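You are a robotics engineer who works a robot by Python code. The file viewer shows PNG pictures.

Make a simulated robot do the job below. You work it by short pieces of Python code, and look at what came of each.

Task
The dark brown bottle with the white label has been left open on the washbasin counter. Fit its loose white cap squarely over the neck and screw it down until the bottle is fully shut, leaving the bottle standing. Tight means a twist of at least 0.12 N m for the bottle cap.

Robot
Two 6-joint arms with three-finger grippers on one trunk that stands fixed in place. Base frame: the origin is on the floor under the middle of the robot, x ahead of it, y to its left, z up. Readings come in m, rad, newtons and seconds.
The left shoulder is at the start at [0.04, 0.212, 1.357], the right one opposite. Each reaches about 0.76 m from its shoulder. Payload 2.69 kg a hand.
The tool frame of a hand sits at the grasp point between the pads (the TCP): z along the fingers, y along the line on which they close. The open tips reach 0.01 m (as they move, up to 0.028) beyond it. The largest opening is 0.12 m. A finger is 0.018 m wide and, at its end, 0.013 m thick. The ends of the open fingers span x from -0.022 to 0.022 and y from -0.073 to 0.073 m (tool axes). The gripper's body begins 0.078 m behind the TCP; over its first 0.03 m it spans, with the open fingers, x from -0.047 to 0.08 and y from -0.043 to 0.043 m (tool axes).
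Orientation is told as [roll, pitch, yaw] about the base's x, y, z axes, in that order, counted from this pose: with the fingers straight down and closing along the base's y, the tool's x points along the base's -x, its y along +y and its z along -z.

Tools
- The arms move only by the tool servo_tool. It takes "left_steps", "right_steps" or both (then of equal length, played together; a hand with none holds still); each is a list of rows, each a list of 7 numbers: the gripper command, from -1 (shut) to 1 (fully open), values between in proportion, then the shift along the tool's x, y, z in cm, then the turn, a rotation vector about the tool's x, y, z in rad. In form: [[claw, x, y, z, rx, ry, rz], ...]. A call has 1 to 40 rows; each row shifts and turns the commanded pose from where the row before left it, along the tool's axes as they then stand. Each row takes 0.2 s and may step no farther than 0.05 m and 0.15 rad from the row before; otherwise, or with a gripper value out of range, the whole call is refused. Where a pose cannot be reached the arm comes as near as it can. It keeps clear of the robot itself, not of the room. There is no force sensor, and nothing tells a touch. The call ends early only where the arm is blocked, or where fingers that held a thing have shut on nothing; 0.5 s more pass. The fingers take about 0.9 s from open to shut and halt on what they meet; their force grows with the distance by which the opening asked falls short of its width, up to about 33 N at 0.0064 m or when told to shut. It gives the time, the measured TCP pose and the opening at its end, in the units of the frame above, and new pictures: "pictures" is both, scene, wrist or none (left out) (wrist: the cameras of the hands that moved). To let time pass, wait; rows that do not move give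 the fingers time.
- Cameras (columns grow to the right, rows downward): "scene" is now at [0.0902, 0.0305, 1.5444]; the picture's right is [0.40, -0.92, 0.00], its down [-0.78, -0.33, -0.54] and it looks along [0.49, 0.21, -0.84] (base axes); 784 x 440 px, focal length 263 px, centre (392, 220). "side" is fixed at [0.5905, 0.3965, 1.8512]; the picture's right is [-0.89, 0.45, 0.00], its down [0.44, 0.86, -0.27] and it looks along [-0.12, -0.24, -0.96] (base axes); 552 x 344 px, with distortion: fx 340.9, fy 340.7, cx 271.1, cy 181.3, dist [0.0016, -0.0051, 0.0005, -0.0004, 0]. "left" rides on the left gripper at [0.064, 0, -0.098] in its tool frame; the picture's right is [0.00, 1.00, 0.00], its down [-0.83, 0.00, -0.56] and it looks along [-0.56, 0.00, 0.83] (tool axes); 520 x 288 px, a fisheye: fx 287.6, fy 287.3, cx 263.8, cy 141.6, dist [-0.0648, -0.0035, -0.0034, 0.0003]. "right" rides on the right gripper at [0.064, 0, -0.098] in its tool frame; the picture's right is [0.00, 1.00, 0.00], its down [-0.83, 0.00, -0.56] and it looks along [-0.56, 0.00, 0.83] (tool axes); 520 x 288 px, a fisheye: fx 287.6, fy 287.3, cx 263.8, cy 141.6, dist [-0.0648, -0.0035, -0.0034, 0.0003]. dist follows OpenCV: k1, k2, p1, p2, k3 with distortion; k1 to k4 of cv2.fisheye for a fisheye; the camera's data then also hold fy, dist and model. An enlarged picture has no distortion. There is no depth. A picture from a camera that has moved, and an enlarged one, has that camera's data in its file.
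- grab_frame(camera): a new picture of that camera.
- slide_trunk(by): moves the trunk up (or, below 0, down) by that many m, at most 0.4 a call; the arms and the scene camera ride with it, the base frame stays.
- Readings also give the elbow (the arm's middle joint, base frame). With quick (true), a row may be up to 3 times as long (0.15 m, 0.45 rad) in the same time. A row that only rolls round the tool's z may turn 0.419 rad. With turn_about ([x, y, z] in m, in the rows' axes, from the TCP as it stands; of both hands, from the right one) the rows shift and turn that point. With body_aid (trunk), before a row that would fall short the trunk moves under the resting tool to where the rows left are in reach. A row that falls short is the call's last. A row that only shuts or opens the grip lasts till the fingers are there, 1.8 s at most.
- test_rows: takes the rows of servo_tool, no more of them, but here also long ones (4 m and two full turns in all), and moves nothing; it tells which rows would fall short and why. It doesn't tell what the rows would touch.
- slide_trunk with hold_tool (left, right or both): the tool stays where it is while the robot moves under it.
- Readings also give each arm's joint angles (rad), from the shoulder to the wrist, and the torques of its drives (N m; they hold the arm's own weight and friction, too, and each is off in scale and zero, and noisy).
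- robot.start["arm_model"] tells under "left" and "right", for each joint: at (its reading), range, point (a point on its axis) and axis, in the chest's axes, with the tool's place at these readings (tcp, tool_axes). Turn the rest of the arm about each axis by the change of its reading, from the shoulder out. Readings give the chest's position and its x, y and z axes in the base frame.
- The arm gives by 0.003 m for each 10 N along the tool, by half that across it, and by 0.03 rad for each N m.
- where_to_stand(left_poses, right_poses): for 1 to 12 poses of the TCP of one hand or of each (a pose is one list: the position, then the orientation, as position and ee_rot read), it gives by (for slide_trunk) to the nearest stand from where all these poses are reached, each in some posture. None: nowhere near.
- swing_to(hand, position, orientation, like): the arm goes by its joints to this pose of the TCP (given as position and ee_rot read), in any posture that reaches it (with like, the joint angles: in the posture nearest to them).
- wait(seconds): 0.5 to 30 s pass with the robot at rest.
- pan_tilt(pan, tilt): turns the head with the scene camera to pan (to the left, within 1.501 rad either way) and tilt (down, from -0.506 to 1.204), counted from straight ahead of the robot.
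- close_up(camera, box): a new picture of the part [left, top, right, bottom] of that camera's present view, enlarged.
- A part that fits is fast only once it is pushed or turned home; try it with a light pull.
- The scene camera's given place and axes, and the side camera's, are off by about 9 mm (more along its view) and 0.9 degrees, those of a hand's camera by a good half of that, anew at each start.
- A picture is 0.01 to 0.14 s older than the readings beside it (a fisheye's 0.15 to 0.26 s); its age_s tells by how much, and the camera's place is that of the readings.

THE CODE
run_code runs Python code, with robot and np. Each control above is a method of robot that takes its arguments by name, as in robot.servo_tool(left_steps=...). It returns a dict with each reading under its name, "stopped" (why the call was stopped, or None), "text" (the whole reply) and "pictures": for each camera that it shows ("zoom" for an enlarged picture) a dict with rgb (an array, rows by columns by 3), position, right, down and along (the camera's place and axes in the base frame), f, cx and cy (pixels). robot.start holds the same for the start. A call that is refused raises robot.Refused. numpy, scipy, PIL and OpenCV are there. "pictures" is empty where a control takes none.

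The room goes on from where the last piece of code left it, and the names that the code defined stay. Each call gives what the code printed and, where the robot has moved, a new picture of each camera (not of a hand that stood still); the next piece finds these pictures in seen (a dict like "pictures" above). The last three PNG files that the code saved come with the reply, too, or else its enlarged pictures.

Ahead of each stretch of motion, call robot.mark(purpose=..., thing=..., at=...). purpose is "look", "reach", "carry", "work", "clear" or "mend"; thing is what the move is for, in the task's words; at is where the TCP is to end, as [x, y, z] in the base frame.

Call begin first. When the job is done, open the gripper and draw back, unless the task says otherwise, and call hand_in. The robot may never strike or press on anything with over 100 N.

Request:
begin()

```text
The code runs in /workdir/runs/start0.
t: 0.0
left_position: [0.2497, 0.3471, 1.1739]
left_ee_rot: [0.0, -0.002, -0.001]
left_width: 0.12
left_joint angles: [0.04, 1.787, 0.0, 2.384, -1.393, 1.443, -2.344]
left_joint torques: [5.65, 11.07, 0.26, -2.08, -0.03, 0.0, 0.05]
left_elbow: [0.067, 0.4972, 1.4213]
right_position: [0.5527, -0.2112, 1.1359]
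right_ee_rot: [-0.002, 0.001, 0.001]
right_width: 0.1202
right_joint angles: [1.215, 0.0, 0.0, 0.796, 0.0, -2.011, 0.0]
right_joint torques: [16.22, 1.44, 0.26, 6.58, 0.32, -0.01, 0.16]
right_elbow: [0.3225, -0.2106, 1.281]
trunk travel left (down, up): [-0.484, 0.014]
chest position: [0.0, 0.0004, 1.3572]
chest axes: [[1.0, 0.0, -0.0002], [0.0, 1.0, -0.0002], [0.0002, 0.0002, 1.0]]
head pan, tilt: [0.407, 1.004]
at 0 s; pictures: scene, right, left, side
```

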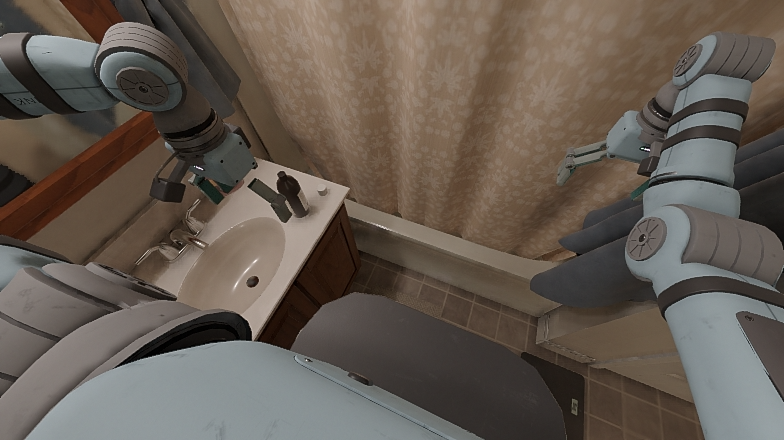

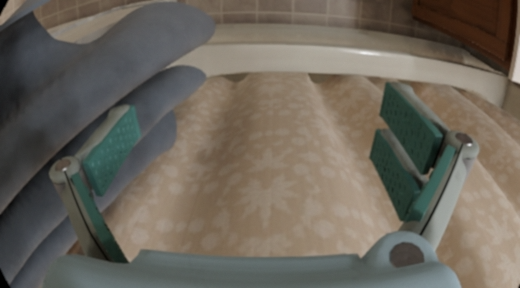

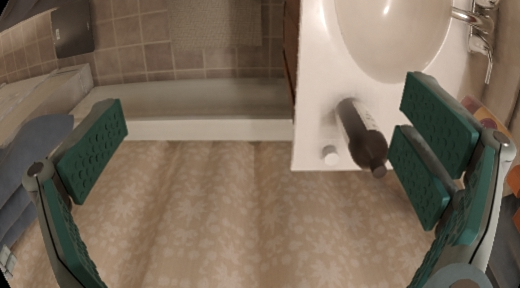

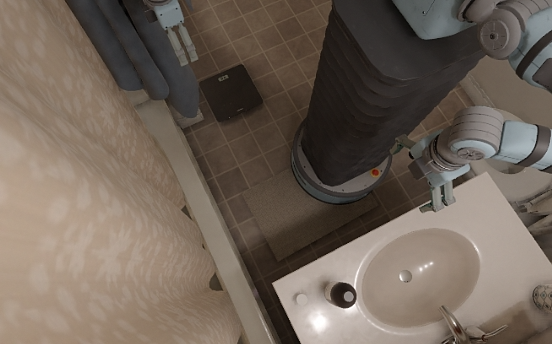

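```python
import pickle, cv2
from PIL import Image
print(robot.start.keys())
print(robot.start['arm_model'])
P=robot.start['pictures']
for k,v in P.items():
    print(k,{a:b for a,b in v.items() if a!='rgb'})
z1=robot.close_up(camera='scene',box=[260,150,360,230])
z2=robot.close_up(camera='side',box=[280,265,380,325])
z3=robot.close_up(camera='left',box=[300,85,420,195])
for z in (z1,z2,z3):
    v=z['pictures']['zoom']; print(v['rgb'].shape,{a:b for a,b in v.items() if a!='rgb'})
```

```text
dict_keys(['stopped', 'text', 't', 'left_position', 'left_ee_rot', 'left_width', 'left_joint angles', 'left_joint torques', 'left_elbow', 'right_position', 'right_ee_rot', 'right_width', 'right_joint angles', 'right_joint torques', 'right_elbow', 'trunk travel left (down, up)', 'chest position', 'chest axes', 'head pan, tilt', 'pictures', 'arm_model'])
{'left': {'at': [0.04084, 1.78652, 0.0, 2.38464, -1.3919, 1.44269, -2.3438], 'range': [[-1.15192, 2.96706], [-0.40143, 2.56563], [0.0, 0.0], [0.03491, 2.51327], [-2.86234, 2.86234], [-2.00713, 2.00713], [-3.00197, 3.00197]], 'point': [[0.0398, 0.1472, 0.0001], [0.0398, 0.2118, 0.0001], [0.039, 0.2977, 0.019], [0.0649, 0.4982, 0.064], [0.1378, 0.4625, 0.0591], [0.2503, 0.3472, 0.0384], [0.2503, 0.3472, -0.0166]], 'axis': [[0.0, -1.0, -0.0002], [0.9992, 0.0, 0.0409], [0.0, 0.0, 0.0], [0.04, 0.2141, -0.976], [-0.6925, 0.71, 0.1274], [0.7159, 0.6982, 0.0002], [-0.0003, 0.0001, 1.0]], 'slides': [False, False, False, False, False, False, False], 'tcp': [0.2504, 0.3471, -0.1819], 'tool_axes': [[-1.0, 0.0002, -0.0003], [0.0002, 1.0, -0.0001], [0.0003, -0.0001, -1.0]]}, 'right': {'at': [1.21423, 0.0, 0.0, 0.79517, 0.0, -2.0101, 0.0], 'range': [[-1.15192, 2.96706], [-0.40143, 2.56563], [0.0, 0.0], [0.03491, 2.51327], [-2.86234, 2.86234], [-2.00713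, 2.00713], [-3.00197, 3.00197]], 'point': [[0.0398, -0.1476, 0.0001], [0.0398, -0.2123, 0.0001], [0.1222, -0.2123, -0.0306], [0.3241, -0.2123, -0.0762], [0.4051, -0.2123, -0.0688], [0.5522, -0.2123, 0.0002], [0.5521, -0.2123, -0.0548]], 'axis': [[0.0, -1.0, -0.0002], [-0.3489, 0.0001, -0.9372], [0.0, 0.0, 0.0], [0.0, -1.0, -0.0002], [0.9052, -0.0001, 0.4249], [0.0, -1.0, -0.0001], [-0.0004, 0.0001, -1.0]], 'slides': [False, False, False, False, False, False, False], 'tcp': [0.5521, -0.2123, -0.2202], 'tool_axes': [[-1.0, 0.0, 0.0004], [0.0, 1.0, 0.0001], [-0.0004, 0.0001, -1.0]]}}
scene {'position': array([0.0902, 0.0305, 1.5444]), 'right': array([ 3.959e-01, -9.183e-01,  1.000e-04]), 'down': array([-0.775 , -0.3342, -0.5364]), 'along': array([ 0.4926,  0.2123, -0.844 ]), 'f': 263.0, 'cx': 392.0, 'cy': 220.0, 'age_s': 0.051}
right {'position': array([ 0.4881, -0.211 ,  1.2346]), 'right': array([-0.0054,  1.    , -0.0013]), 'down': array([0.8321, 0.0052, 0.5545]), 'along': array([ 0.5545,  0.002 , -0.8321]), 'f': 287.6, 'cx': 263.8, 'cy': 141.6, 'fy': 287.3, 'dist': array([-0.0648, -0.0035, -0.0034,  0.0003]), 'model': 'fisheye', 'age_s': 0.221}
left {'position': array([0.1879, 0.3483, 1.2731]), 'right': array([ 0.0056,  1.    , -0.0012]), 'down': array([ 0.8316, -0.0041,  0.5553]), 'along': array([ 0.5553, -0.0041, -0.8316]), 'f': 287.6, 'cx': 263.8, 'cy': 141.6, 'fy': 287.3, 'dist': array([-0.0648, -0.0035, -0.0034,  0.0003]), 'model': 'fisheye', 'age_s': 0.162}
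side {'position': array([0.5905, 0.3965, 1.8512]), 'right': array([-0.8918,  0.4524,  0.    ]), 'down': array([ 0.4362,  0.8599, -0.2652]), 'along': array([-0.12  , -0.2365, -0.9642]), 'f': 340.9, 'cx': 271.1, 'cy': 181.3, 'fy': 340.7, 'dist': array([ 0.0016, -0.0051,  0.0005, -0.0004,  0.    ]), 'model': 'radial', 'age_s': 0.082}
(440, 784, 3) {'position': array([0.0902, 0.0305, 1.5444]), 'right': array([ 3.959e-01, -9.183e-01,  1.000e-04]), 'down': array([-0.775 , -0.3342, -0.5364]), 'along': array([ 0.4926,  0.2123, -0.844 ]), 'f': 1446.4, 'cx': 843.0, 'cy': 385.0, 'age_s': 0.051}
(347, 552, 3) {'position': array([0.5905, 0.3965, 1.8512]), 'right': array([-0.8918,  0.4524,  0.    ]), 'down': array([ 0.4362,  0.8599, -0.2652]), 'along': array([-0.12  , -0.2365, -0.9642]), 'f': 1881.5, 'cx': -49.0, 'cy': -454.3, 'age_s': 0.082}
(520, 520, 3) {'position': array([0.1879, 0.3483, 1.2731]), 'right': array([ 0.0056,  1.    , -0.0012]), 'down': array([ 0.8316, -0.0041,  0.5553]), 'along': array([ 0.5553, -0.0041, -0.8316]), 'f': 1030.2, 'cx': -130.6, 'cy': 266.8, 'age_s': 0.162}
at 0 s; pictures: 002_zoom.png, 003_zoom.png, 004_zoom.png
```

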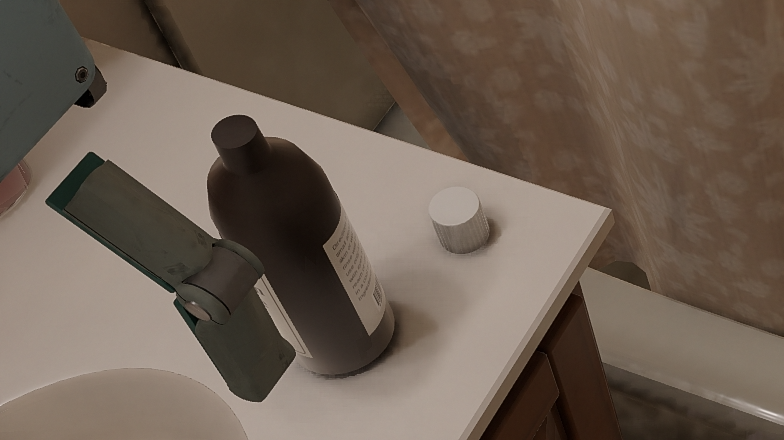

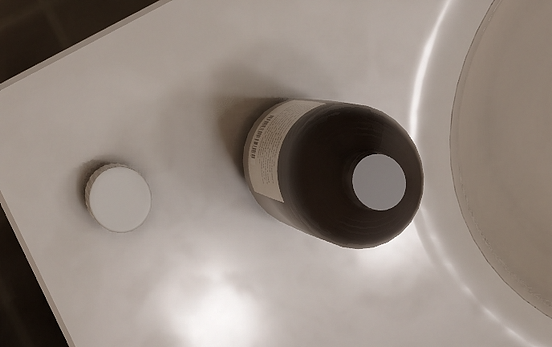

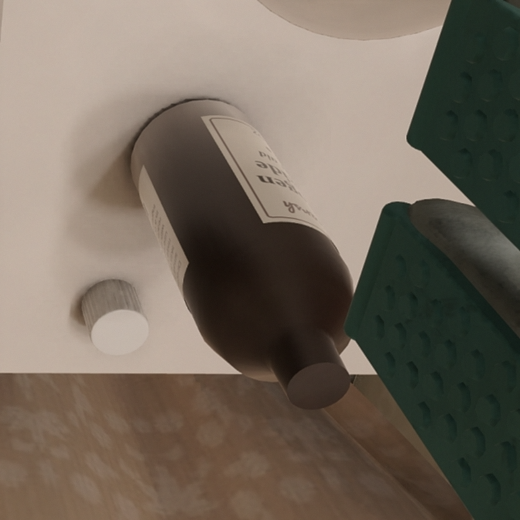

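```python
Z=[z['pictures']['zoom'] for z in (z1,z2,z3)]
def ray(c,u,v):
    x=(u-c['cx'])/c['f']; y=(v-c['cy'])/c.get('fy',c['f'])
    if c.get('model')=='fisheye':
        p=cv2.fisheye.undistortPoints(np.array([[[x,y]]],float),np.eye(3),np.array(c['dist'],float)); x,y=p[0,0]
    elif c.get('model')=='radial':
        p=cv2.undistortPoints(np.array([[[x,y]]],float),np.eye(3),np.array(c['dist'],float)); x,y=p[0,0]
    d=c['right']*x+c['down']*y+c['along']
    return np.array(c['position']),d/np.linalg.norm(d)
def tri(obs):
    A=np.zeros((3,3));b=np.zeros(3);rs=[ray(*o) for o in obs]
    for p,d in rs:
        M=np.eye(3)-np.outer(d,d);A+=M;b+=M@p
    X=np.linalg.solve(A,b)
    return X,[np.round((X-p)-d*((X-p)@d),4) for p,d in rs]
def proj(c,X):
    X=np.atleast_2d(X)-c['position']
    q=np.stack([X@c['right'],X@c['down'],X@c['along']],1)
    K=np.array([[c['f'],0,c['cx']],[0,c.get('fy',c['f']),c['cy']],[0,0,1.]])
    if c.get('model')=='fisheye':
        return cv2.fisheye.projectPoints(q[None],np.zeros(3),np.zeros(3),K,np.array(c['dist'],float))[0].reshape(-1,2)
    return cv2.projectPoints(q,np.zeros(3),np.zeros(3),K,np.array(c.get('dist',np.zeros(5)),float))[0].reshape(-1,2)
def onz(c,u,v,z):
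    p,d=ray(c,u,v); return p+d*(z-p[2])/d[2]
np.set_printoptions(precision=4,suppress=True)
print('cap',tri([(Z[0],454,205),(Z[1],119,200),(Z[2],119.5,332)]))
print('neck',tri([(Z[0],234.5,132),(Z[1],379.5,182),(Z[2],318.5,386)]))
print('corner',tri([(Z[0],610,209),(P['side'],272.5,283.5),(P['left'],292,169)]))
for k in P: Image.fromarray(P[k]['rgb']).resize((P[k]['rgb'].shape[1]*2,P[k]['rgb'].shape[0]*2),Image.LANCZOS).save(k+'.png') if k!='right' else None
```

```text
cap (array([0.5421, 0.4944, 0.8142]), [array([ 0.0004, -0.0048, -0.0028]), array([-0.0013, -0.0031, -0.0002]), array([0.001 , 0.0079, 0.0031])])
neck (array([0.4433, 0.5249, 0.9731]), [array([ 0.0028, -0.0042, -0.002 ]), array([-0.0009, -0.0026, -0.0002]), array([-0.0019,  0.0069,  0.0022])])
corner (array([0.5966, 0.4165, 0.782 ]), [array([-0.0029, -0.0044, -0.0042]), array([-0.0011, -0.0038, -0.0001]), array([0.0041, 0.0081, 0.0043])])
at 0 s; pictures: scene.png, left.png, side.png
```

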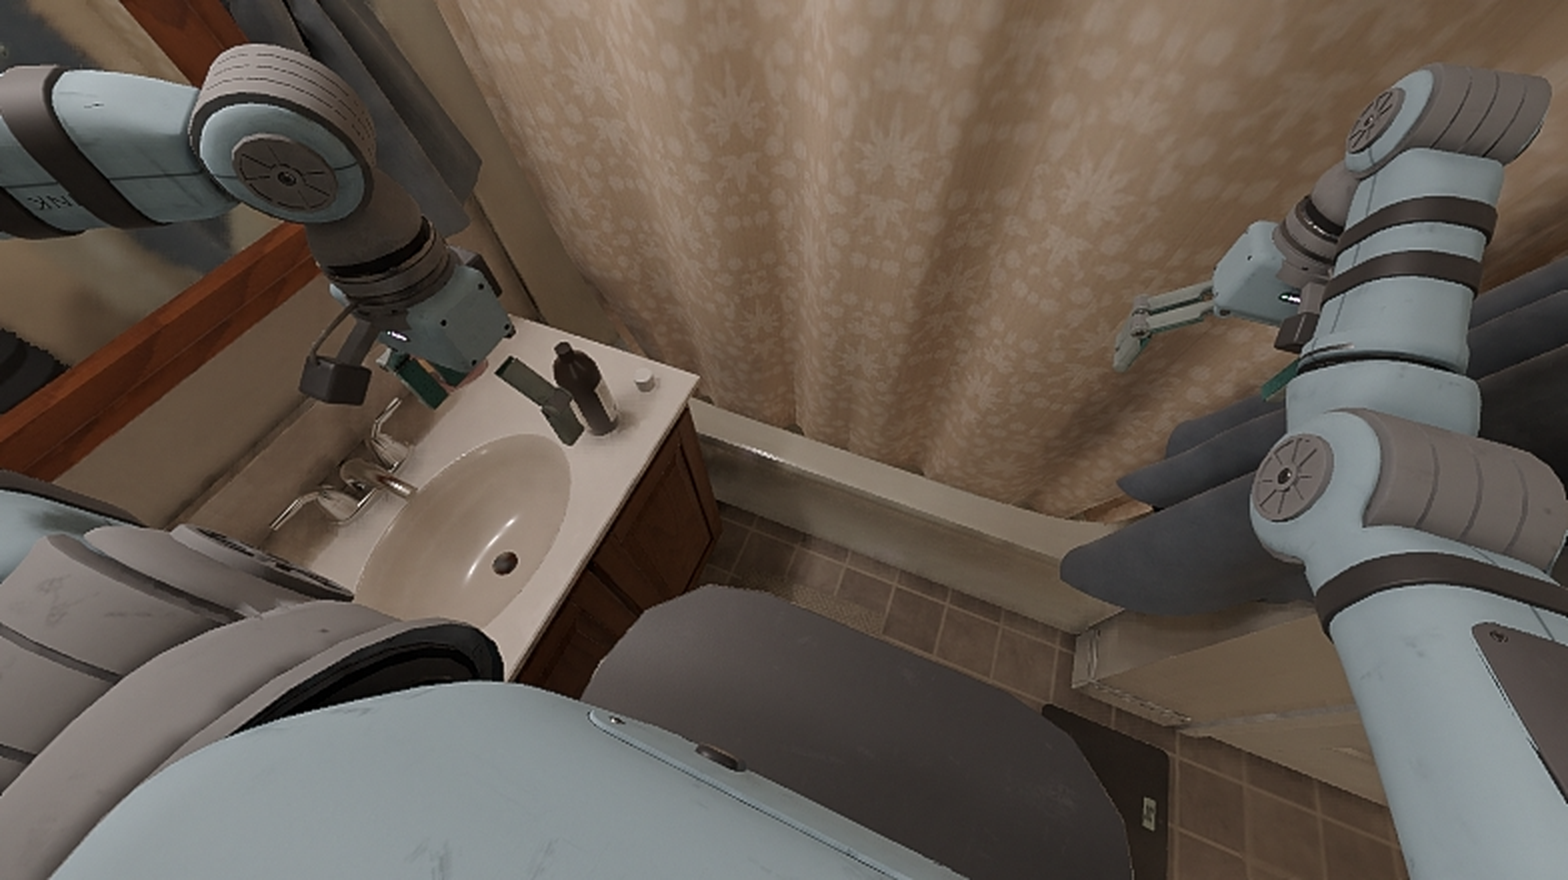

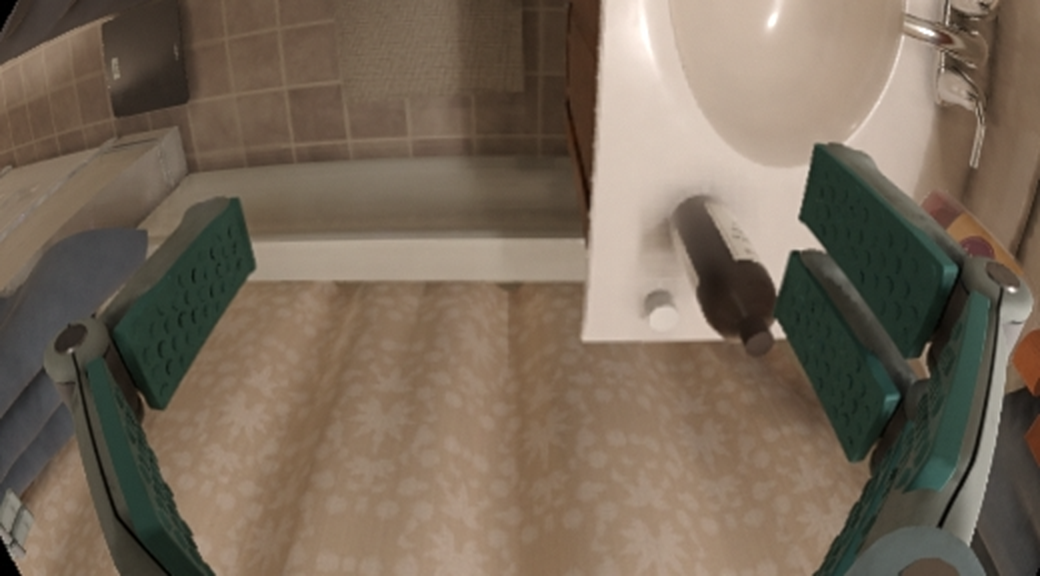

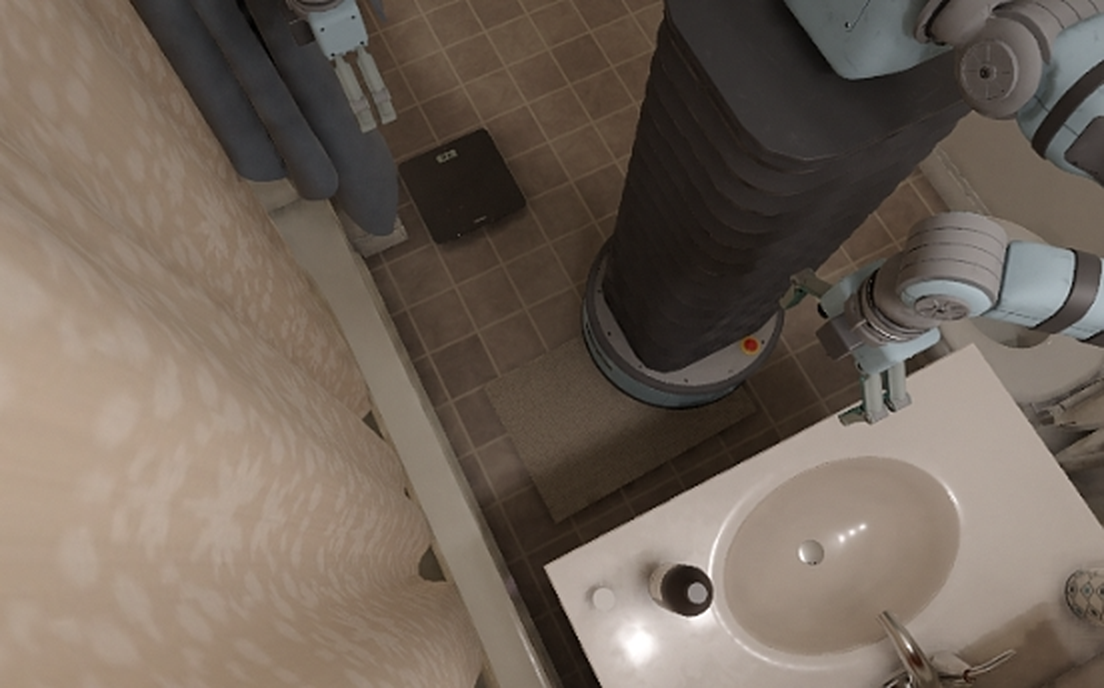

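```python
from scipy.spatial.transform import Rotation as Rot
from scipy.optimize import least_squares
R0=np.diag([-1.,1,-1])
def R_of(e): return Rot.from_euler('xyz',e).as_matrix()@R0
def e_of(R): return Rot.from_matrix(R@R0.T).as_euler('xyz')
AM=robot.start['arm_model']
def fk(q,hand='left',chest=(0,0,1.3572)):
    m=AM[hand];T=np.eye(4);pts=[]
    for i in range(7):
        a=np.array(m['axis'][i]);p=np.array(m['point'][i])
        pts.append(T[:3,:3]@p+T[:3,3]+chest)
        if np.linalg.norm(a)<.5: continue
        R=Rot.from_rotvec(a/np.linalg.norm(a)*(q[i]-m['at'][i])).as_matrix()
        S=np.eye(4);S[:3,:3]=R;S[:3,3]=p-R@p;T=T@S
    return T[:3,:3]@np.array(m['tcp'])+T[:3,3]+chest,T[:3,:3]@np.array(m['tool_axes']).T,np.array(pts)
def ik(p,R,q0,hand='left',chest=(0,0,1.3572)):
    idx=[0,1,3,4,5,6];rg=np.array(AM[hand]['range'])[idx]
    def f(x):
        q=np.zeros(7);q[idx]=x;pp,RR,_=fk(q,hand,chest)
        return np.r_[pp-p,0.2*Rot.from_matrix(RR@R.T).as_rotvec()]
    s=least_squares(f,np.clip(np.array(q0)[idx],rg[:,0]+1e-4,rg[:,1]-1e-4),bounds=(rg[:,0],rg[:,1]))
    q=np.zeros(7);q[idx]=s.x;return q,np.linalg.norm(s.fun)
for e in (0.035,0.2,0.3,0.4,0.5,0.6,0.8):
    _,_,pts=fk([1,0.5,0,e,0,0,0]);print(e,np.linalg.norm(pts[5]-pts[1]))
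for a,b,c in [((190,115),(530,283),(215,25)),((160,97),(558,242),(205,75)),((130,88),(583,220),(177,125))]:
    print('towel',tri([(P['side'],*a),(P['scene'],*b),(P['right'],*c)]))
cap=np.array([0.542,0.494,0.814]);neck=np.array([0.443,0.525,0.973])
az=np.arctan2(cap[1]-.212,cap[0]-.04);print(az)
for lean in (0,0.15,0.2,0.25,0.3,0.35):
    r=robot.where_to_stand(left_poses=[[cap[0],cap[1],0.812,0,-lean,az]]);print(lean,r['text'])
print(robot.where_to_stand(left_poses=[[*neck[:2],0.99,0,0,az]])['text'])
print(robot.where_to_stand(right_poses=[[*neck[:2],0.87,0,-1.57,1.1]])['text'])
print(robot.where_to_stand(right_poses=[[0.35,0.46,0.87,0,-1.57,1.3]])['text'])
```

```text
0.035 0.5329702752429403
0.2 0.5349809496205408
0.3 0.5344463726714588
0.4 0.5325896519072421
0.5 0.5294155721197861
0.6 0.5249323176621767
0.8 0.5120879344205822
towel (array([ 0.6029, -0.3209,  0.5735]), [array([ 0.0023, -0.001 ,  0.0006]), array([-0.0013, -0.0023,  0.0002]), array([-0.001 ,  0.0033, -0.0007])])
towel (array([ 0.6604, -0.3071,  0.7899]), [array([-0.004 ,  0.0007, -0.0007]), array([-0.0038, -0.0028, -0.0017]), array([0.0078, 0.0021, 0.0024])])
towel (array([ 0.7339, -0.3525,  0.837 ]), [array([-0.0038,  0.0004, -0.0008]), array([-0.0066, -0.004 , -0.0039]), array([0.0104, 0.0037, 0.0047])])
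0.511821816095453
0 by: None
0.15 by: None
0.2 by: None
0.25 by: None
0.3 by: None
0.35 by: -0.3
by: None
by: None
by: None
at 0 s; pictures: scene, side
```

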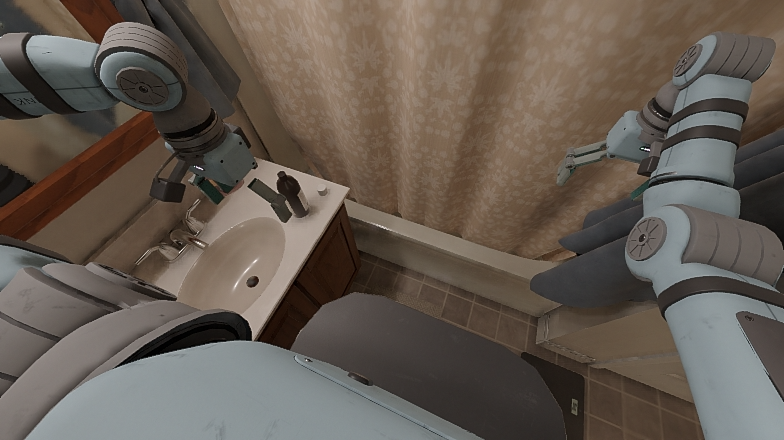

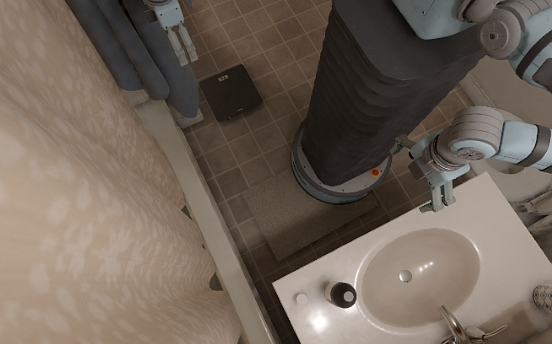

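```python
qL=np.array(robot.start['left_joint angles']);qR=np.array(robot.start['right_joint angles'])
for dz in (0,-.05,-.1,-.15,-.2,-.25,-.3):
    ch=(0,0,1.3572+dz)
    q,err=ik(np.r_[neck[:2],0.98],R_of([0,0,0.66]),[1,0.6,0,0.8,0,-1.9,0],chest=ch)
    print('neck',dz,q,round(err,4),fk(q,chest=ch)[2][3])
    q,err=ik(np.r_[neck[:2],0.98],R_of([0,0,0.66]),[1,0.6,0,0.8,-2.8,1.9,-2.8],chest=ch)
    print('   flip',dz,q,round(err,4))
for lean in (.25,.3,.35,.45):
  for dz in (-.2,-.25,-.3):
    ch=(0,0,1.3572+dz)
    q,err=ik(np.r_[cap[:2],0.812],R_of([0,-lean,az]),[1,0.6,0,0.8,0,-1.9,0],chest=ch)
    print('cap',lean,dz,q,round(err,4))
for lean in (0,0.03,.06,.1,.15,.2):
    print(lean,robot.where_to_stand(left_poses=[[*neck[:2],0.98,0,-lean,0.66]])['text'])
```

```text
neck 0 [ 1.0176  0.6347  0.      0.3267  0.3196 -1.4429  0.0583] 0.0 [0.2552 0.3857 1.2569]
   flip 0 [ 0.883   0.6467  0.      0.5647 -2.7561  1.5383 -3.002 ] 0.0059
neck -0.05 [ 0.937   0.6791  0.      0.6607  0.3847 -1.7019  0.1364] 0.0 [0.2401 0.396  1.1945]
   flip -0.05 [ 0.9332  0.6795  0.      0.6673 -2.7549  1.7038 -3.002 ] 0.0003
neck -0.1 [ 0.9834  0.7065  0.      0.7793  0.3849 -1.86    0.1575] 0.0 [0.2408 0.4022 1.1568]
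   flip -0.1 [ 0.9836  0.7063  0.      0.779  -2.757   1.8598 -2.9842] 0.0
neck -0.15 [ 1.0808  0.7176  0.      0.8199  0.3451 -1.9859  0.1478] 0.0 [0.2478 0.4046 1.1278]
   flip -0.15 [ 1.081   0.7175  0.      0.8197 -2.7968  1.9857 -2.9938] 0.0
neck -0.2 [ 1.3201  0.6898  0.      0.6152  0.1761 -2.0071  0.0576] 0.0084 [0.2658 0.3984 1.1281]
   flip -0.2 [ 1.2371  0.7154  0.      0.7261 -2.8623  2.0071 -3.002 ] 0.0171
neck -0.25 [ 1.556   0.6625  0.      0.4185  0.0101 -2.0071  0.0018] 0.0091 [0.2714 0.3921 1.1316]
   flip -0.25 [ 1.3705  0.7334  0.      0.6548 -2.8623  2.0071 -3.002 ] 0.039
neck -0.3 [ 1.7531  0.6386  0.      0.2809 -0.119  -2.0071 -0.0196] 0.0031 [0.2663 0.3866 1.1273]
   flip -0.3 [ 1.5036  0.7459  0.      0.5929 -2.8623  2.0071 -3.002 ] 0.0599
cap 0.25 -0.2 [ 1.1796  0.4974  0.      0.2096  0.1789 -1.1779  0.0231] 0.0021
cap 0.25 -0.25 [ 1.1155  0.5222  0.      0.5379  0.207  -1.4547  0.065 ] 0.0
cap 0.25 -0.3 [ 1.1668  0.5359  0.      0.6456  0.193  -1.6088  0.0699] 0.0
cap 0.3 -0.2 [ 1.0077  0.5092  0.      0.5258  0.2399 -1.2931  0.0797] 0.0
cap 0.3 -0.25 [ 1.0116  0.5351  0.      0.7193  0.2487 -1.4895  0.1062] 0.0
cap 0.3 -0.3 [ 1.0782  0.5496  0.      0.8002  0.2337 -1.6317  0.1059] 0.0
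cap 0.35 -0.2 [ 0.9059  0.5198  0.      0.6988  0.2707 -1.3199  0.1233] 0.0
cap 0.35 -0.25 [ 0.9331  0.5467  0.      0.8486  0.2765 -1.4945  0.1425] 0.0
cap 0.35 -0.3 [ 1.006   0.5626  0.      0.9203  0.2645 -1.6339  0.1398] 0.0
cap 0.45 -0.2 [ 0.7638  0.5367  0.      0.9177  0.2986 -1.302   0.1953] 0.0
cap 0.45 -0.25 [ 0.8057  0.5677  0.      1.0415  0.3095 -1.4648  0.2093] 0.0
cap 0.45 -0.3 [ 0.8837  0.5876  0.      1.1082  0.3069 -1.605   0.2046] 0.0
0 by: None
0.03 by: -0.1
0.06 by: -0.1
0.1 by: -0.1
0.15 by: -0.1
0.2 by: -0.1
at 0 s; pictures: scene, side
```

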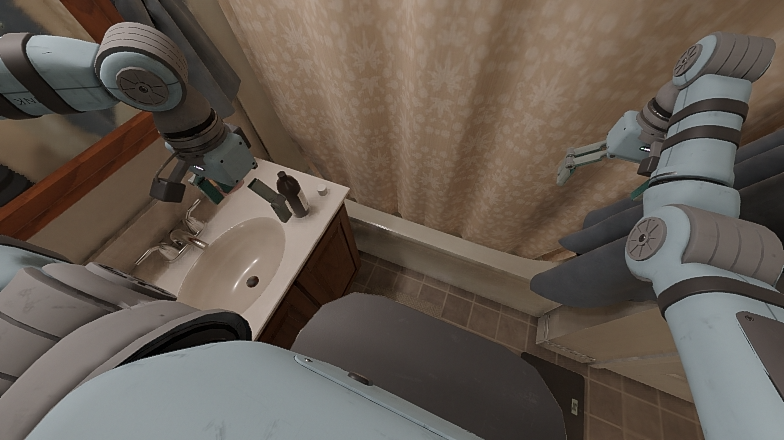

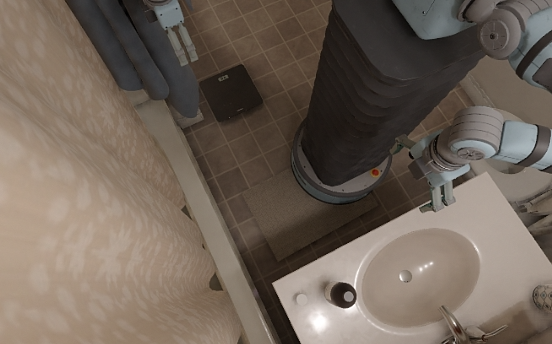

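```python
def ortho(c,z,x0,x1,y0,y1,res=0.001):
    xs=np.arange(x1,x0,-res);ys=np.arange(y1,y0,-res)
    X,Y=np.meshgrid(xs,ys,indexing='ij')
    uv=proj(c,np.stack([X.ravel(),Y.ravel(),np.full(X.size,z)],1)).astype(np.float32)
    return cv2.remap(c['rgb'],uv[:,0].reshape(X.shape),uv[:,1].reshape(X.shape),cv2.INTER_LINEAR)
rows=[]
for z in (0.87,0.98):
    r=[]
    for k in ('scene','side','right'):
        im=ortho(P[k],z,0.4,0.8,-0.55,-0.1).copy()
        im=np.clip(im.astype(float)*1.8,0,255).astype(np.uint8)
        cv2.rectangle(im,(38,225),(184,269),(255,0,0),1);r.append(im)
    rows.append(np.hstack(r))
Image.fromarray(np.vstack(rows)).save('o.png')
for a2 in (0.5,0.75,0.9,1.05):
  for lean in (.3,.36):
    ch=(0,0,1.3572-.25)
    q,err=ik(np.r_[cap[:2],0.812],R_of([0,-lean,a2]),[1,0.6,0,0.8,0,-1.9,0],chest=ch)
    print('cap',a2,lean,q,round(err,4))
```

```text
cap 0.5 0.3 [ 1.0112  0.5366  0.      0.7193  0.2535 -1.489   0.0935] 0.0
cap 0.5 0.36 [ 0.9183  0.5509  0.      0.871   0.287  -1.4926  0.1369] 0.0
cap 0.75 0.3 [ 1.0372  0.5011  0.      0.6882  0.1472 -1.4934  0.3549] 0.0
cap 0.75 0.36 [ 0.9477  0.5064  0.      0.8418  0.1575 -1.5079  0.3938] 0.0
cap 0.9 0.3 [ 1.0713  0.4785  0.      0.6323  0.0799 -1.4854  0.5065] 0.0
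cap 0.9 0.36 [ 0.9815  0.4787  0.      0.7909  0.0788 -1.5099  0.5419] 0.0
cap 1.05 0.3 [ 1.1253  0.456   0.      0.5355  0.0097 -1.4609  0.6567] 0.0
cap 1.05 0.36 [ 1.0299  0.4516  0.      0.7089  0.001  -1.5014  0.6886] 0.0
at 0 s; pictures: o.png
```

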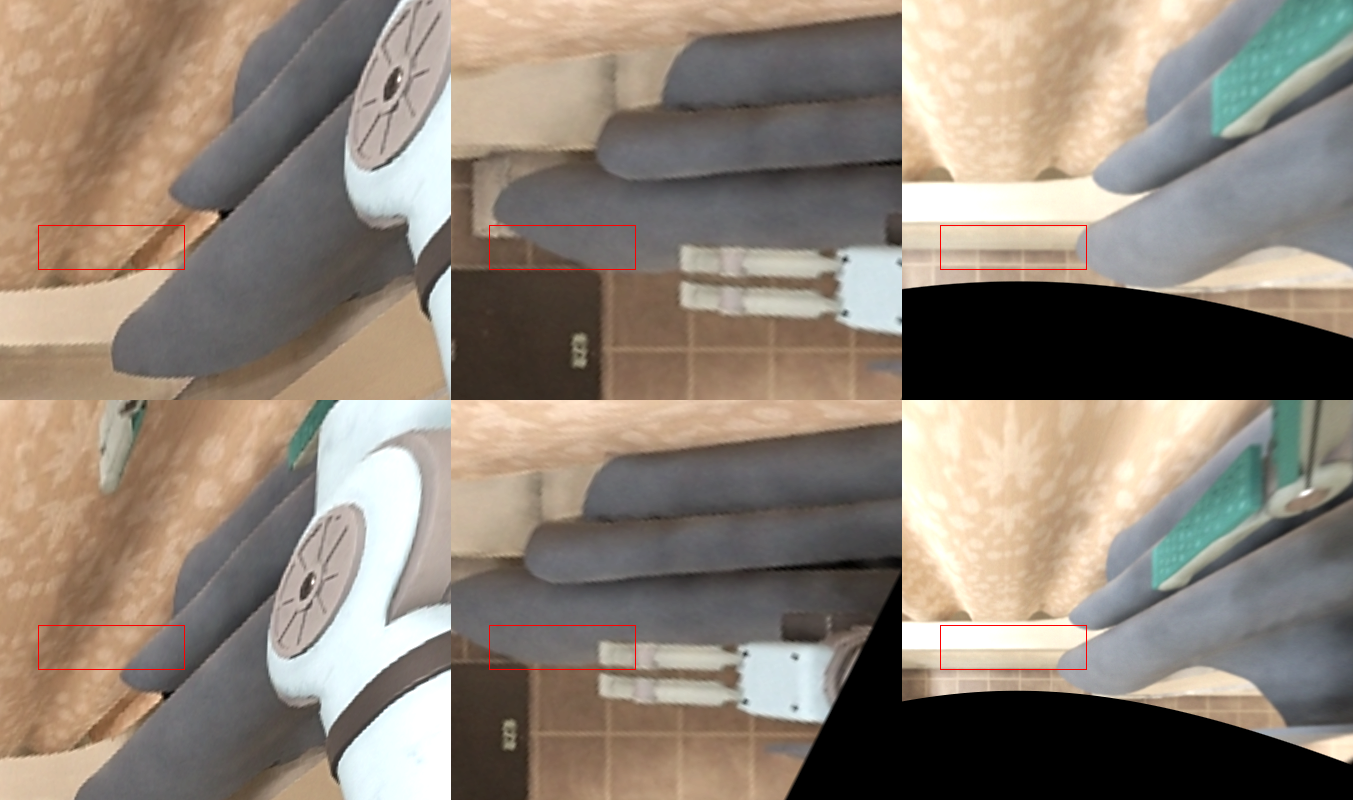

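```python
from scipy.ndimage import map_coordinates, gaussian_filter
def circ(C,r,ang,n=(0,0,1)):
    n=np.array(n,float);n/=np.linalg.norm(n);a=np.array([1.,0,0]);a=a-n*(a@n);a/=np.linalg.norm(a);b=np.cross(n,a)
    return np.array(C)+r*(np.outer(np.cos(ang),a)+np.outer(np.sin(ang),b))
def edges(img,uv,w=4,sig=0.8,closed=False):
    g=np.stack([gaussian_filter(np.sqrt(img[...,k].astype(float)),sig) for k in range(3)],-1)
    t=np.gradient(uv,axis=0);t/=np.linalg.norm(t,axis=1)[:,None];n=np.stack([t[:,1],-t[:,0]],1)
    s=np.arange(-w,w+.01,.1);out=[];st=[]
    for p,nn in zip(uv,n):
        q=p+np.outer(s,nn)
        v=np.stack([map_coordinates(g[...,k],[q[:,1],q[:,0]],order=1,mode='nearest') for k in range(3)],1)
        d=np.linalg.norm(gaussian_filter(np.gradient(v,axis=0),(6,0)),axis=1);i=np.argmax(d);out.append(q[i]);st.append(d[i] if 0<i<len(s)-1 else 0)
    return np.array(out),np.array(st)
def fitcirc(c,uv0,z,r,ang=np.linspace(0,2*np.pi,72,endpoint=False),ws=(5,3,2)):
    C=onz(c,*uv0,z);x=np.r_[C[:2],r]
    for w in ws:
        e,st=edges(c['rgb'],proj(c,circ([x[0],x[1],z],x[2],ang)),w);e=e[st>0]
        W=np.array([onz(c,*p,z) for p in e])
        s=least_squares(lambda x:np.linalg.norm(W[:,:2]-x[:2],axis=1)-x[2],x,loss='soft_l1',f_scale=1e-4,x_scale=1e-3);x=s.x
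    return x,e,np.std(s.fun)
def show(items,name,k=2):
    ims=[]
    for img,ptsl,box in items:
        if box is None: box=(0,0,img.shape[1],img.shape[0])
        l,t,r,b=box;im=(255*(img[t:b,l:r]/255.)**0.7).astype(np.uint8)
        im=cv2.resize(im,None,fx=k,fy=k,interpolation=cv2.INTER_CUBIC)
        for pts,col in zip(ptsl,[(255,0,0),(0,255,0),(0,120,255),(255,255,0),(255,0,255),(0,255,255)]*3):
            for p in pts: cv2.circle(im,(int(round((p[0]-l+.5)*k-.5)),int(round((p[1]-t+.5)*k-.5))),1,col,-1)
        ims.append(im)
    H=max(i.shape[0] for i in ims)
    Image.fromarray(np.hstack([np.pad(i,((0,H-i.shape[0]),(0,0),(0,0))) for i in ims])).save(name)
it=[]
for c,a,b in zip(Z,[(454,205),(119,200),(119.5,332)],[(234.5,132),(379.5,182),(318.5,386)]):
    x1,e1,s1=fitcirc(c,a,0.814,0.0175);x2,e2,s2=fitcirc(c,b,0.973,0.012)
    print(x1*1000,s1,x2*1000,s2)
    it+=[(c['rgb'],[e1],(int(a[0])-55,int(a[1])-60,int(a[0])+55,int(a[1])+60)),(c['rgb'],[e2],(int(b[0])-45,int(b[1])-60,int(b[0])+45,int(b[1])+60))]
show(it,'o.png',3)
a2=0.95;lean=0.35
Rg=R_of([0,-lean,a2]);pre=np.array([0.535,0.425,0.90+0.25])
q1,err=ik(pre,Rg,[1,0.6,0,0.8,0,-1.7,0.5]);print(q1,err)
for s in np.linspace(0,1,9):
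    p,R,pts=fk(qL+(q1-qL)*s);print(s,p,pts[5],pts[3])
```

```text
[543.0397 501.3418  16.1961] 0.00016013249083028498 [442.1406 531.7823  11.825 ] 0.00012612779554928437
[543.8971 496.0343  17.1722] 0.00034995692134999793 [444.4412 527.296   11.8333] 3.75481928462441e-05
[539.0545 485.7167  15.9462] 0.00011588632764823467 [443.4818 516.7191  11.6824] 9.519665856311054e-05
[ 1.0193  0.3762  0.      1.1631 -0.0172 -1.9326  0.6448] 4.773105506474755e-12
0.0 [0.2505 0.3475 1.1752] [0.2504 0.3473 1.3955] [0.0649 0.4982 1.4213]
0.125 [0.3491 0.2659 1.2312] [0.269  0.3802 1.4017] [0.0652 0.5048 1.3734]
0.25 [0.4356 0.2553 1.3537] [0.2873 0.4112 1.4012] [0.0776 0.5023 1.3268]
0.375 [0.4865 0.3333 1.473 ] [0.3085 0.4364 1.3941] [0.101  0.4908 1.2855]
0.5 [0.5067 0.4655 1.5195] [0.3351 0.4521 1.3819] [0.1333 0.4706 1.2524]
0.625 [0.5181 0.5828 1.4666] [0.3683 0.4547 1.3681] [0.1717 0.4425 1.2302]
0.75 [0.535  0.621  1.3453] [0.4075 0.4417 1.3568] [0.2126 0.4071 1.2204]
0.875 [0.5483 0.5579 1.2204] [0.45   0.4113 1.3521] [0.2521 0.3657 1.2232]
1.0 [0.535 0.425 1.15 ] [0.491  0.3636 1.3569] [0.2866 0.3195 1.238 ]
at 0 s; pictures: o.png
```

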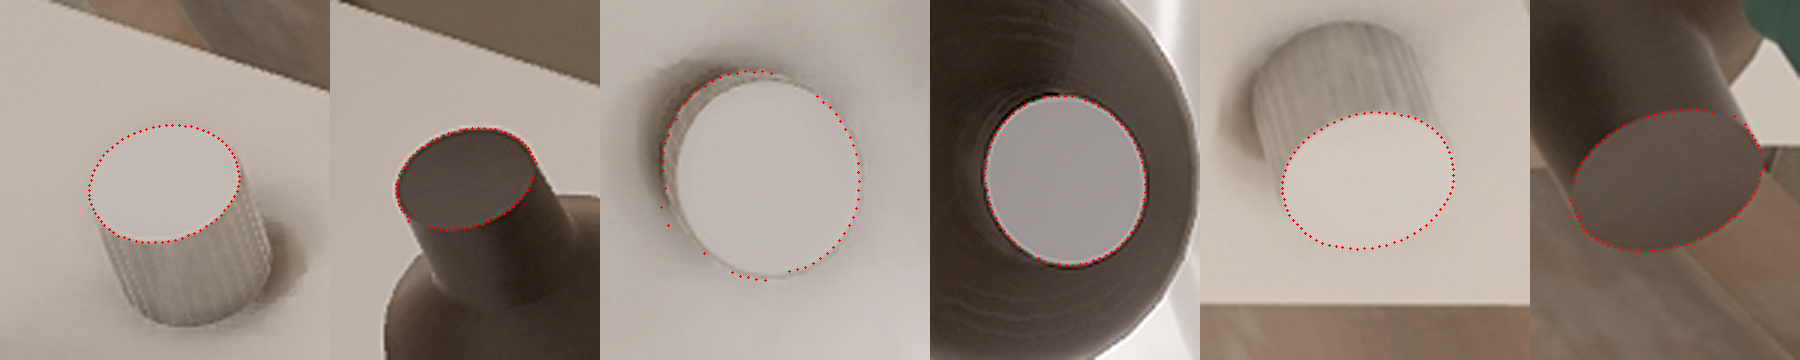

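```python
g=np.array([0.541,0.492,0.806])-0.018*Rg[:,2]
for dz in (-.2,-.22,-.24): print(dz,ik(g,Rg,q1,chest=(0,0,1.3572+dz)))
pre=np.array([0.53,0.43,0.89+0.23]);q1,_=ik(pre,Rg,q1);print(q1)
LOG=[]
robot.mark(purpose='reach',thing='white cap',at=[float(v) for v in g])
try:
    r=robot.swing_to(hand='left',position=pre.tolist(),orientation=[0,-lean,a2],like=q1.tolist());print(r['text']);LOG.append(r)
except robot.Refused as e: print('refused',e)
```

```text
-0.2 (array([ 0.9369,  0.4515,  0.    ,  0.7274,  0.0627, -1.4223,  0.616 ]), np.float64(6.007591946319209e-12))
-0.22 (array([ 0.946 ,  0.4608,  0.    ,  0.7909,  0.0667, -1.4945,  0.6111]), np.float64(2.1750065785407823e-08))
-0.24 (array([ 0.9634,  0.4686,  0.    ,  0.8393,  0.0674, -1.559 ,  0.6043]), np.float64(1.33855292799375e-09))
[ 0.9413  0.3928  0.      1.1805  0.0166 -1.8776  0.6665]
t: 4.5
left_position: [0.5297, 0.4303, 1.1188]
left_ee_rot: [-0.002, -0.354, 0.946]
left_width: 0.12
left_joint angles: [0.937, 0.394, 0.0, 1.19, 0.019, -1.88, 0.667]
left_joint torques: [17.07, 3.91, 0.2, 6.25, -0.38, 0.46, -0.01]
left_elbow: [0.2751, 0.3217, 1.2166]
right_position: [0.5527, -0.2109, 1.1359]
right_ee_rot: [-0.002, 0.001, 0.001]
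right_width: 0.1202
right_joint angles: [1.215, 0.0, 0.0, 0.792, 0.0, -2.009, 0.0]
right_joint torques: [16.58, 1.59, 0.64, 6.83, 0.29, -0.01, 0.07]
right_elbow: [0.3225, -0.2106, 1.281]
trunk travel left (down, up): [-0.484, 0.014]
chest position: [-0.0002, 0.0005, 1.3572]
chest axes: [[1.0, 0.0, 0.0], [0.0, 1.0, -0.0003], [0.0, 0.0003, 1.0]]
head pan, tilt: [0.407, 1.005]
at 5 s; pictures: scene, left, side
```

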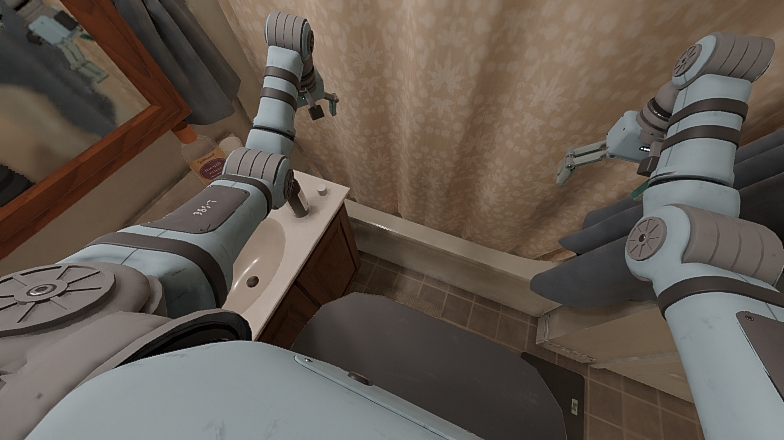

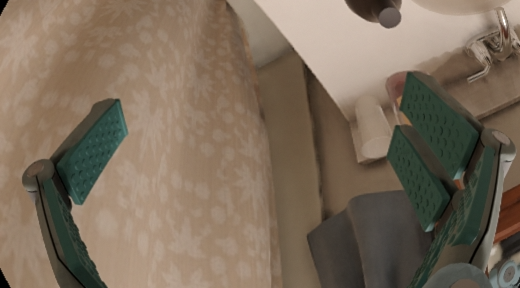

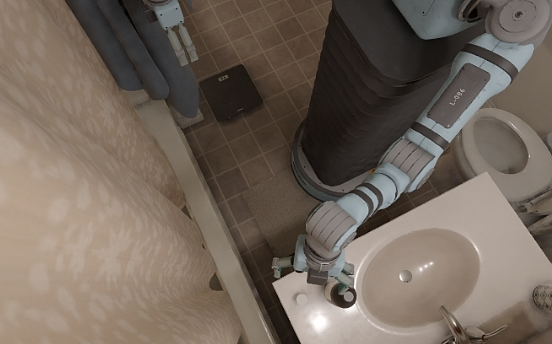

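```python
def zoom(cam,box): return robot.close_up(camera=cam,box=[int(b) for b in box])['pictures']['zoom']
S1=dict(seen)
zn1=zoom('left',[340,0,420,60])
uv=proj(zn1,neck)[0];print(uv,{a:b for a,b in zn1.items() if a!='rgb'})
uv0=proj(zn1,onz(S1['left'],389.5,17.5,0.973))[0]
x,e,s=fitcirc(zn1,uv0,0.973,0.0118,ws=(10,5,3));print(x,s)
print(tri([(zn1,*proj(zn1,[x[0],x[1],0.973])[0]),(Z[2],*proj(Z[2],[0.44348,0.51672,0.973])[0])]))
show([(zn1['rgb'],[e],None)],'o.png',1)
```

```text
[342.423  268.1139] {'position': array([0.4747, 0.3548, 1.1883]), 'right': array([-0.8096,  0.587 , -0.0003]), 'down': array([0.3451, 0.4765, 0.8086]), 'along': array([ 0.4748,  0.6544, -0.5884]), 'f': 1217.9, 'cx': -343.7, 'cy': 835.7, 'age_s': 0.163}
[0.4478 0.5092 0.0116] 3.905179774649998e-05
(array([0.4472, 0.5172, 0.9666]), [array([0.0004, 0.0023, 0.0016]), array([-0.0004, -0.0023, -0.0016])])
at 5 s; pictures: o.png
```

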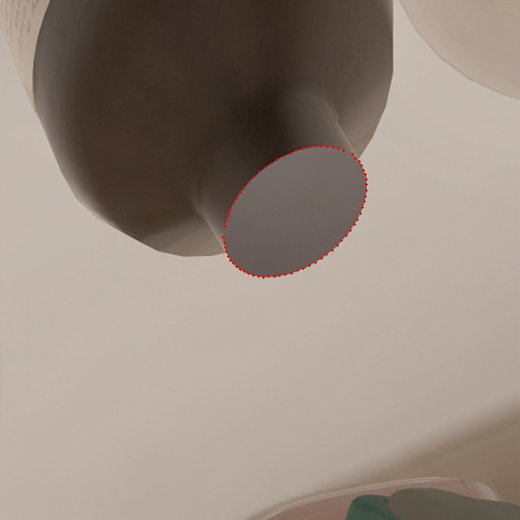

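```python
zf1=zoom('left',[20,85,150,215]);zf2=zoom('left',[370,60,520,240])
def toolcam(c):
    d=dict(c);d.update(position=np.array([0.064,0,-0.098]),right=np.array([0,1.,0]),down=np.array([-0.8316,0,-0.5554]),along=np.array([-0.5554,0,0.8316]));return d
tp=np.array([[.009,-.06,.01],[-.009,-.06,.01],[.022,.06,.01],[.004,.06,.01],[-.004,.06,.01],[-.022,.06,.01]])
print(proj(toolcam(zf1),tp[:2]),proj(toolcam(zf2),tp[2:]))
show([(zf1['rgb'],[proj(toolcam(zf1),tp[:2])],None)],'o1.png',2)
show([(zf2['rgb'],[proj(toolcam(zf2),tp[2:])],None)],'o2.png',2)
for rr,c in ((robot.start,P['left']),(LOG[0],S1['left'])):
    R=R_of(rr['left_ee_rot']);print(R.T@(c['position']-rr['left_position']),R.T@c['right'],R.T@c['along'])
```

```text
[[475.9624 163.2091]
 [498.0216 234.7029]] [[ 61.3886 135.2029]
 [ 42.3753 196.8247]
 [ 34.8815 221.1123]
 [ 19.7901 270.0235]]
[ 0.0616  0.0011 -0.0993] [-0.0046  1.      0.0012] [-0.5536 -0.0035  0.8327]
[ 0.0635  0.0003 -0.0976] [-0.0023  1.     -0.0008] [-0.5544 -0.0007  0.8322]
at 5 s; pictures: o1.png, o2.png
```

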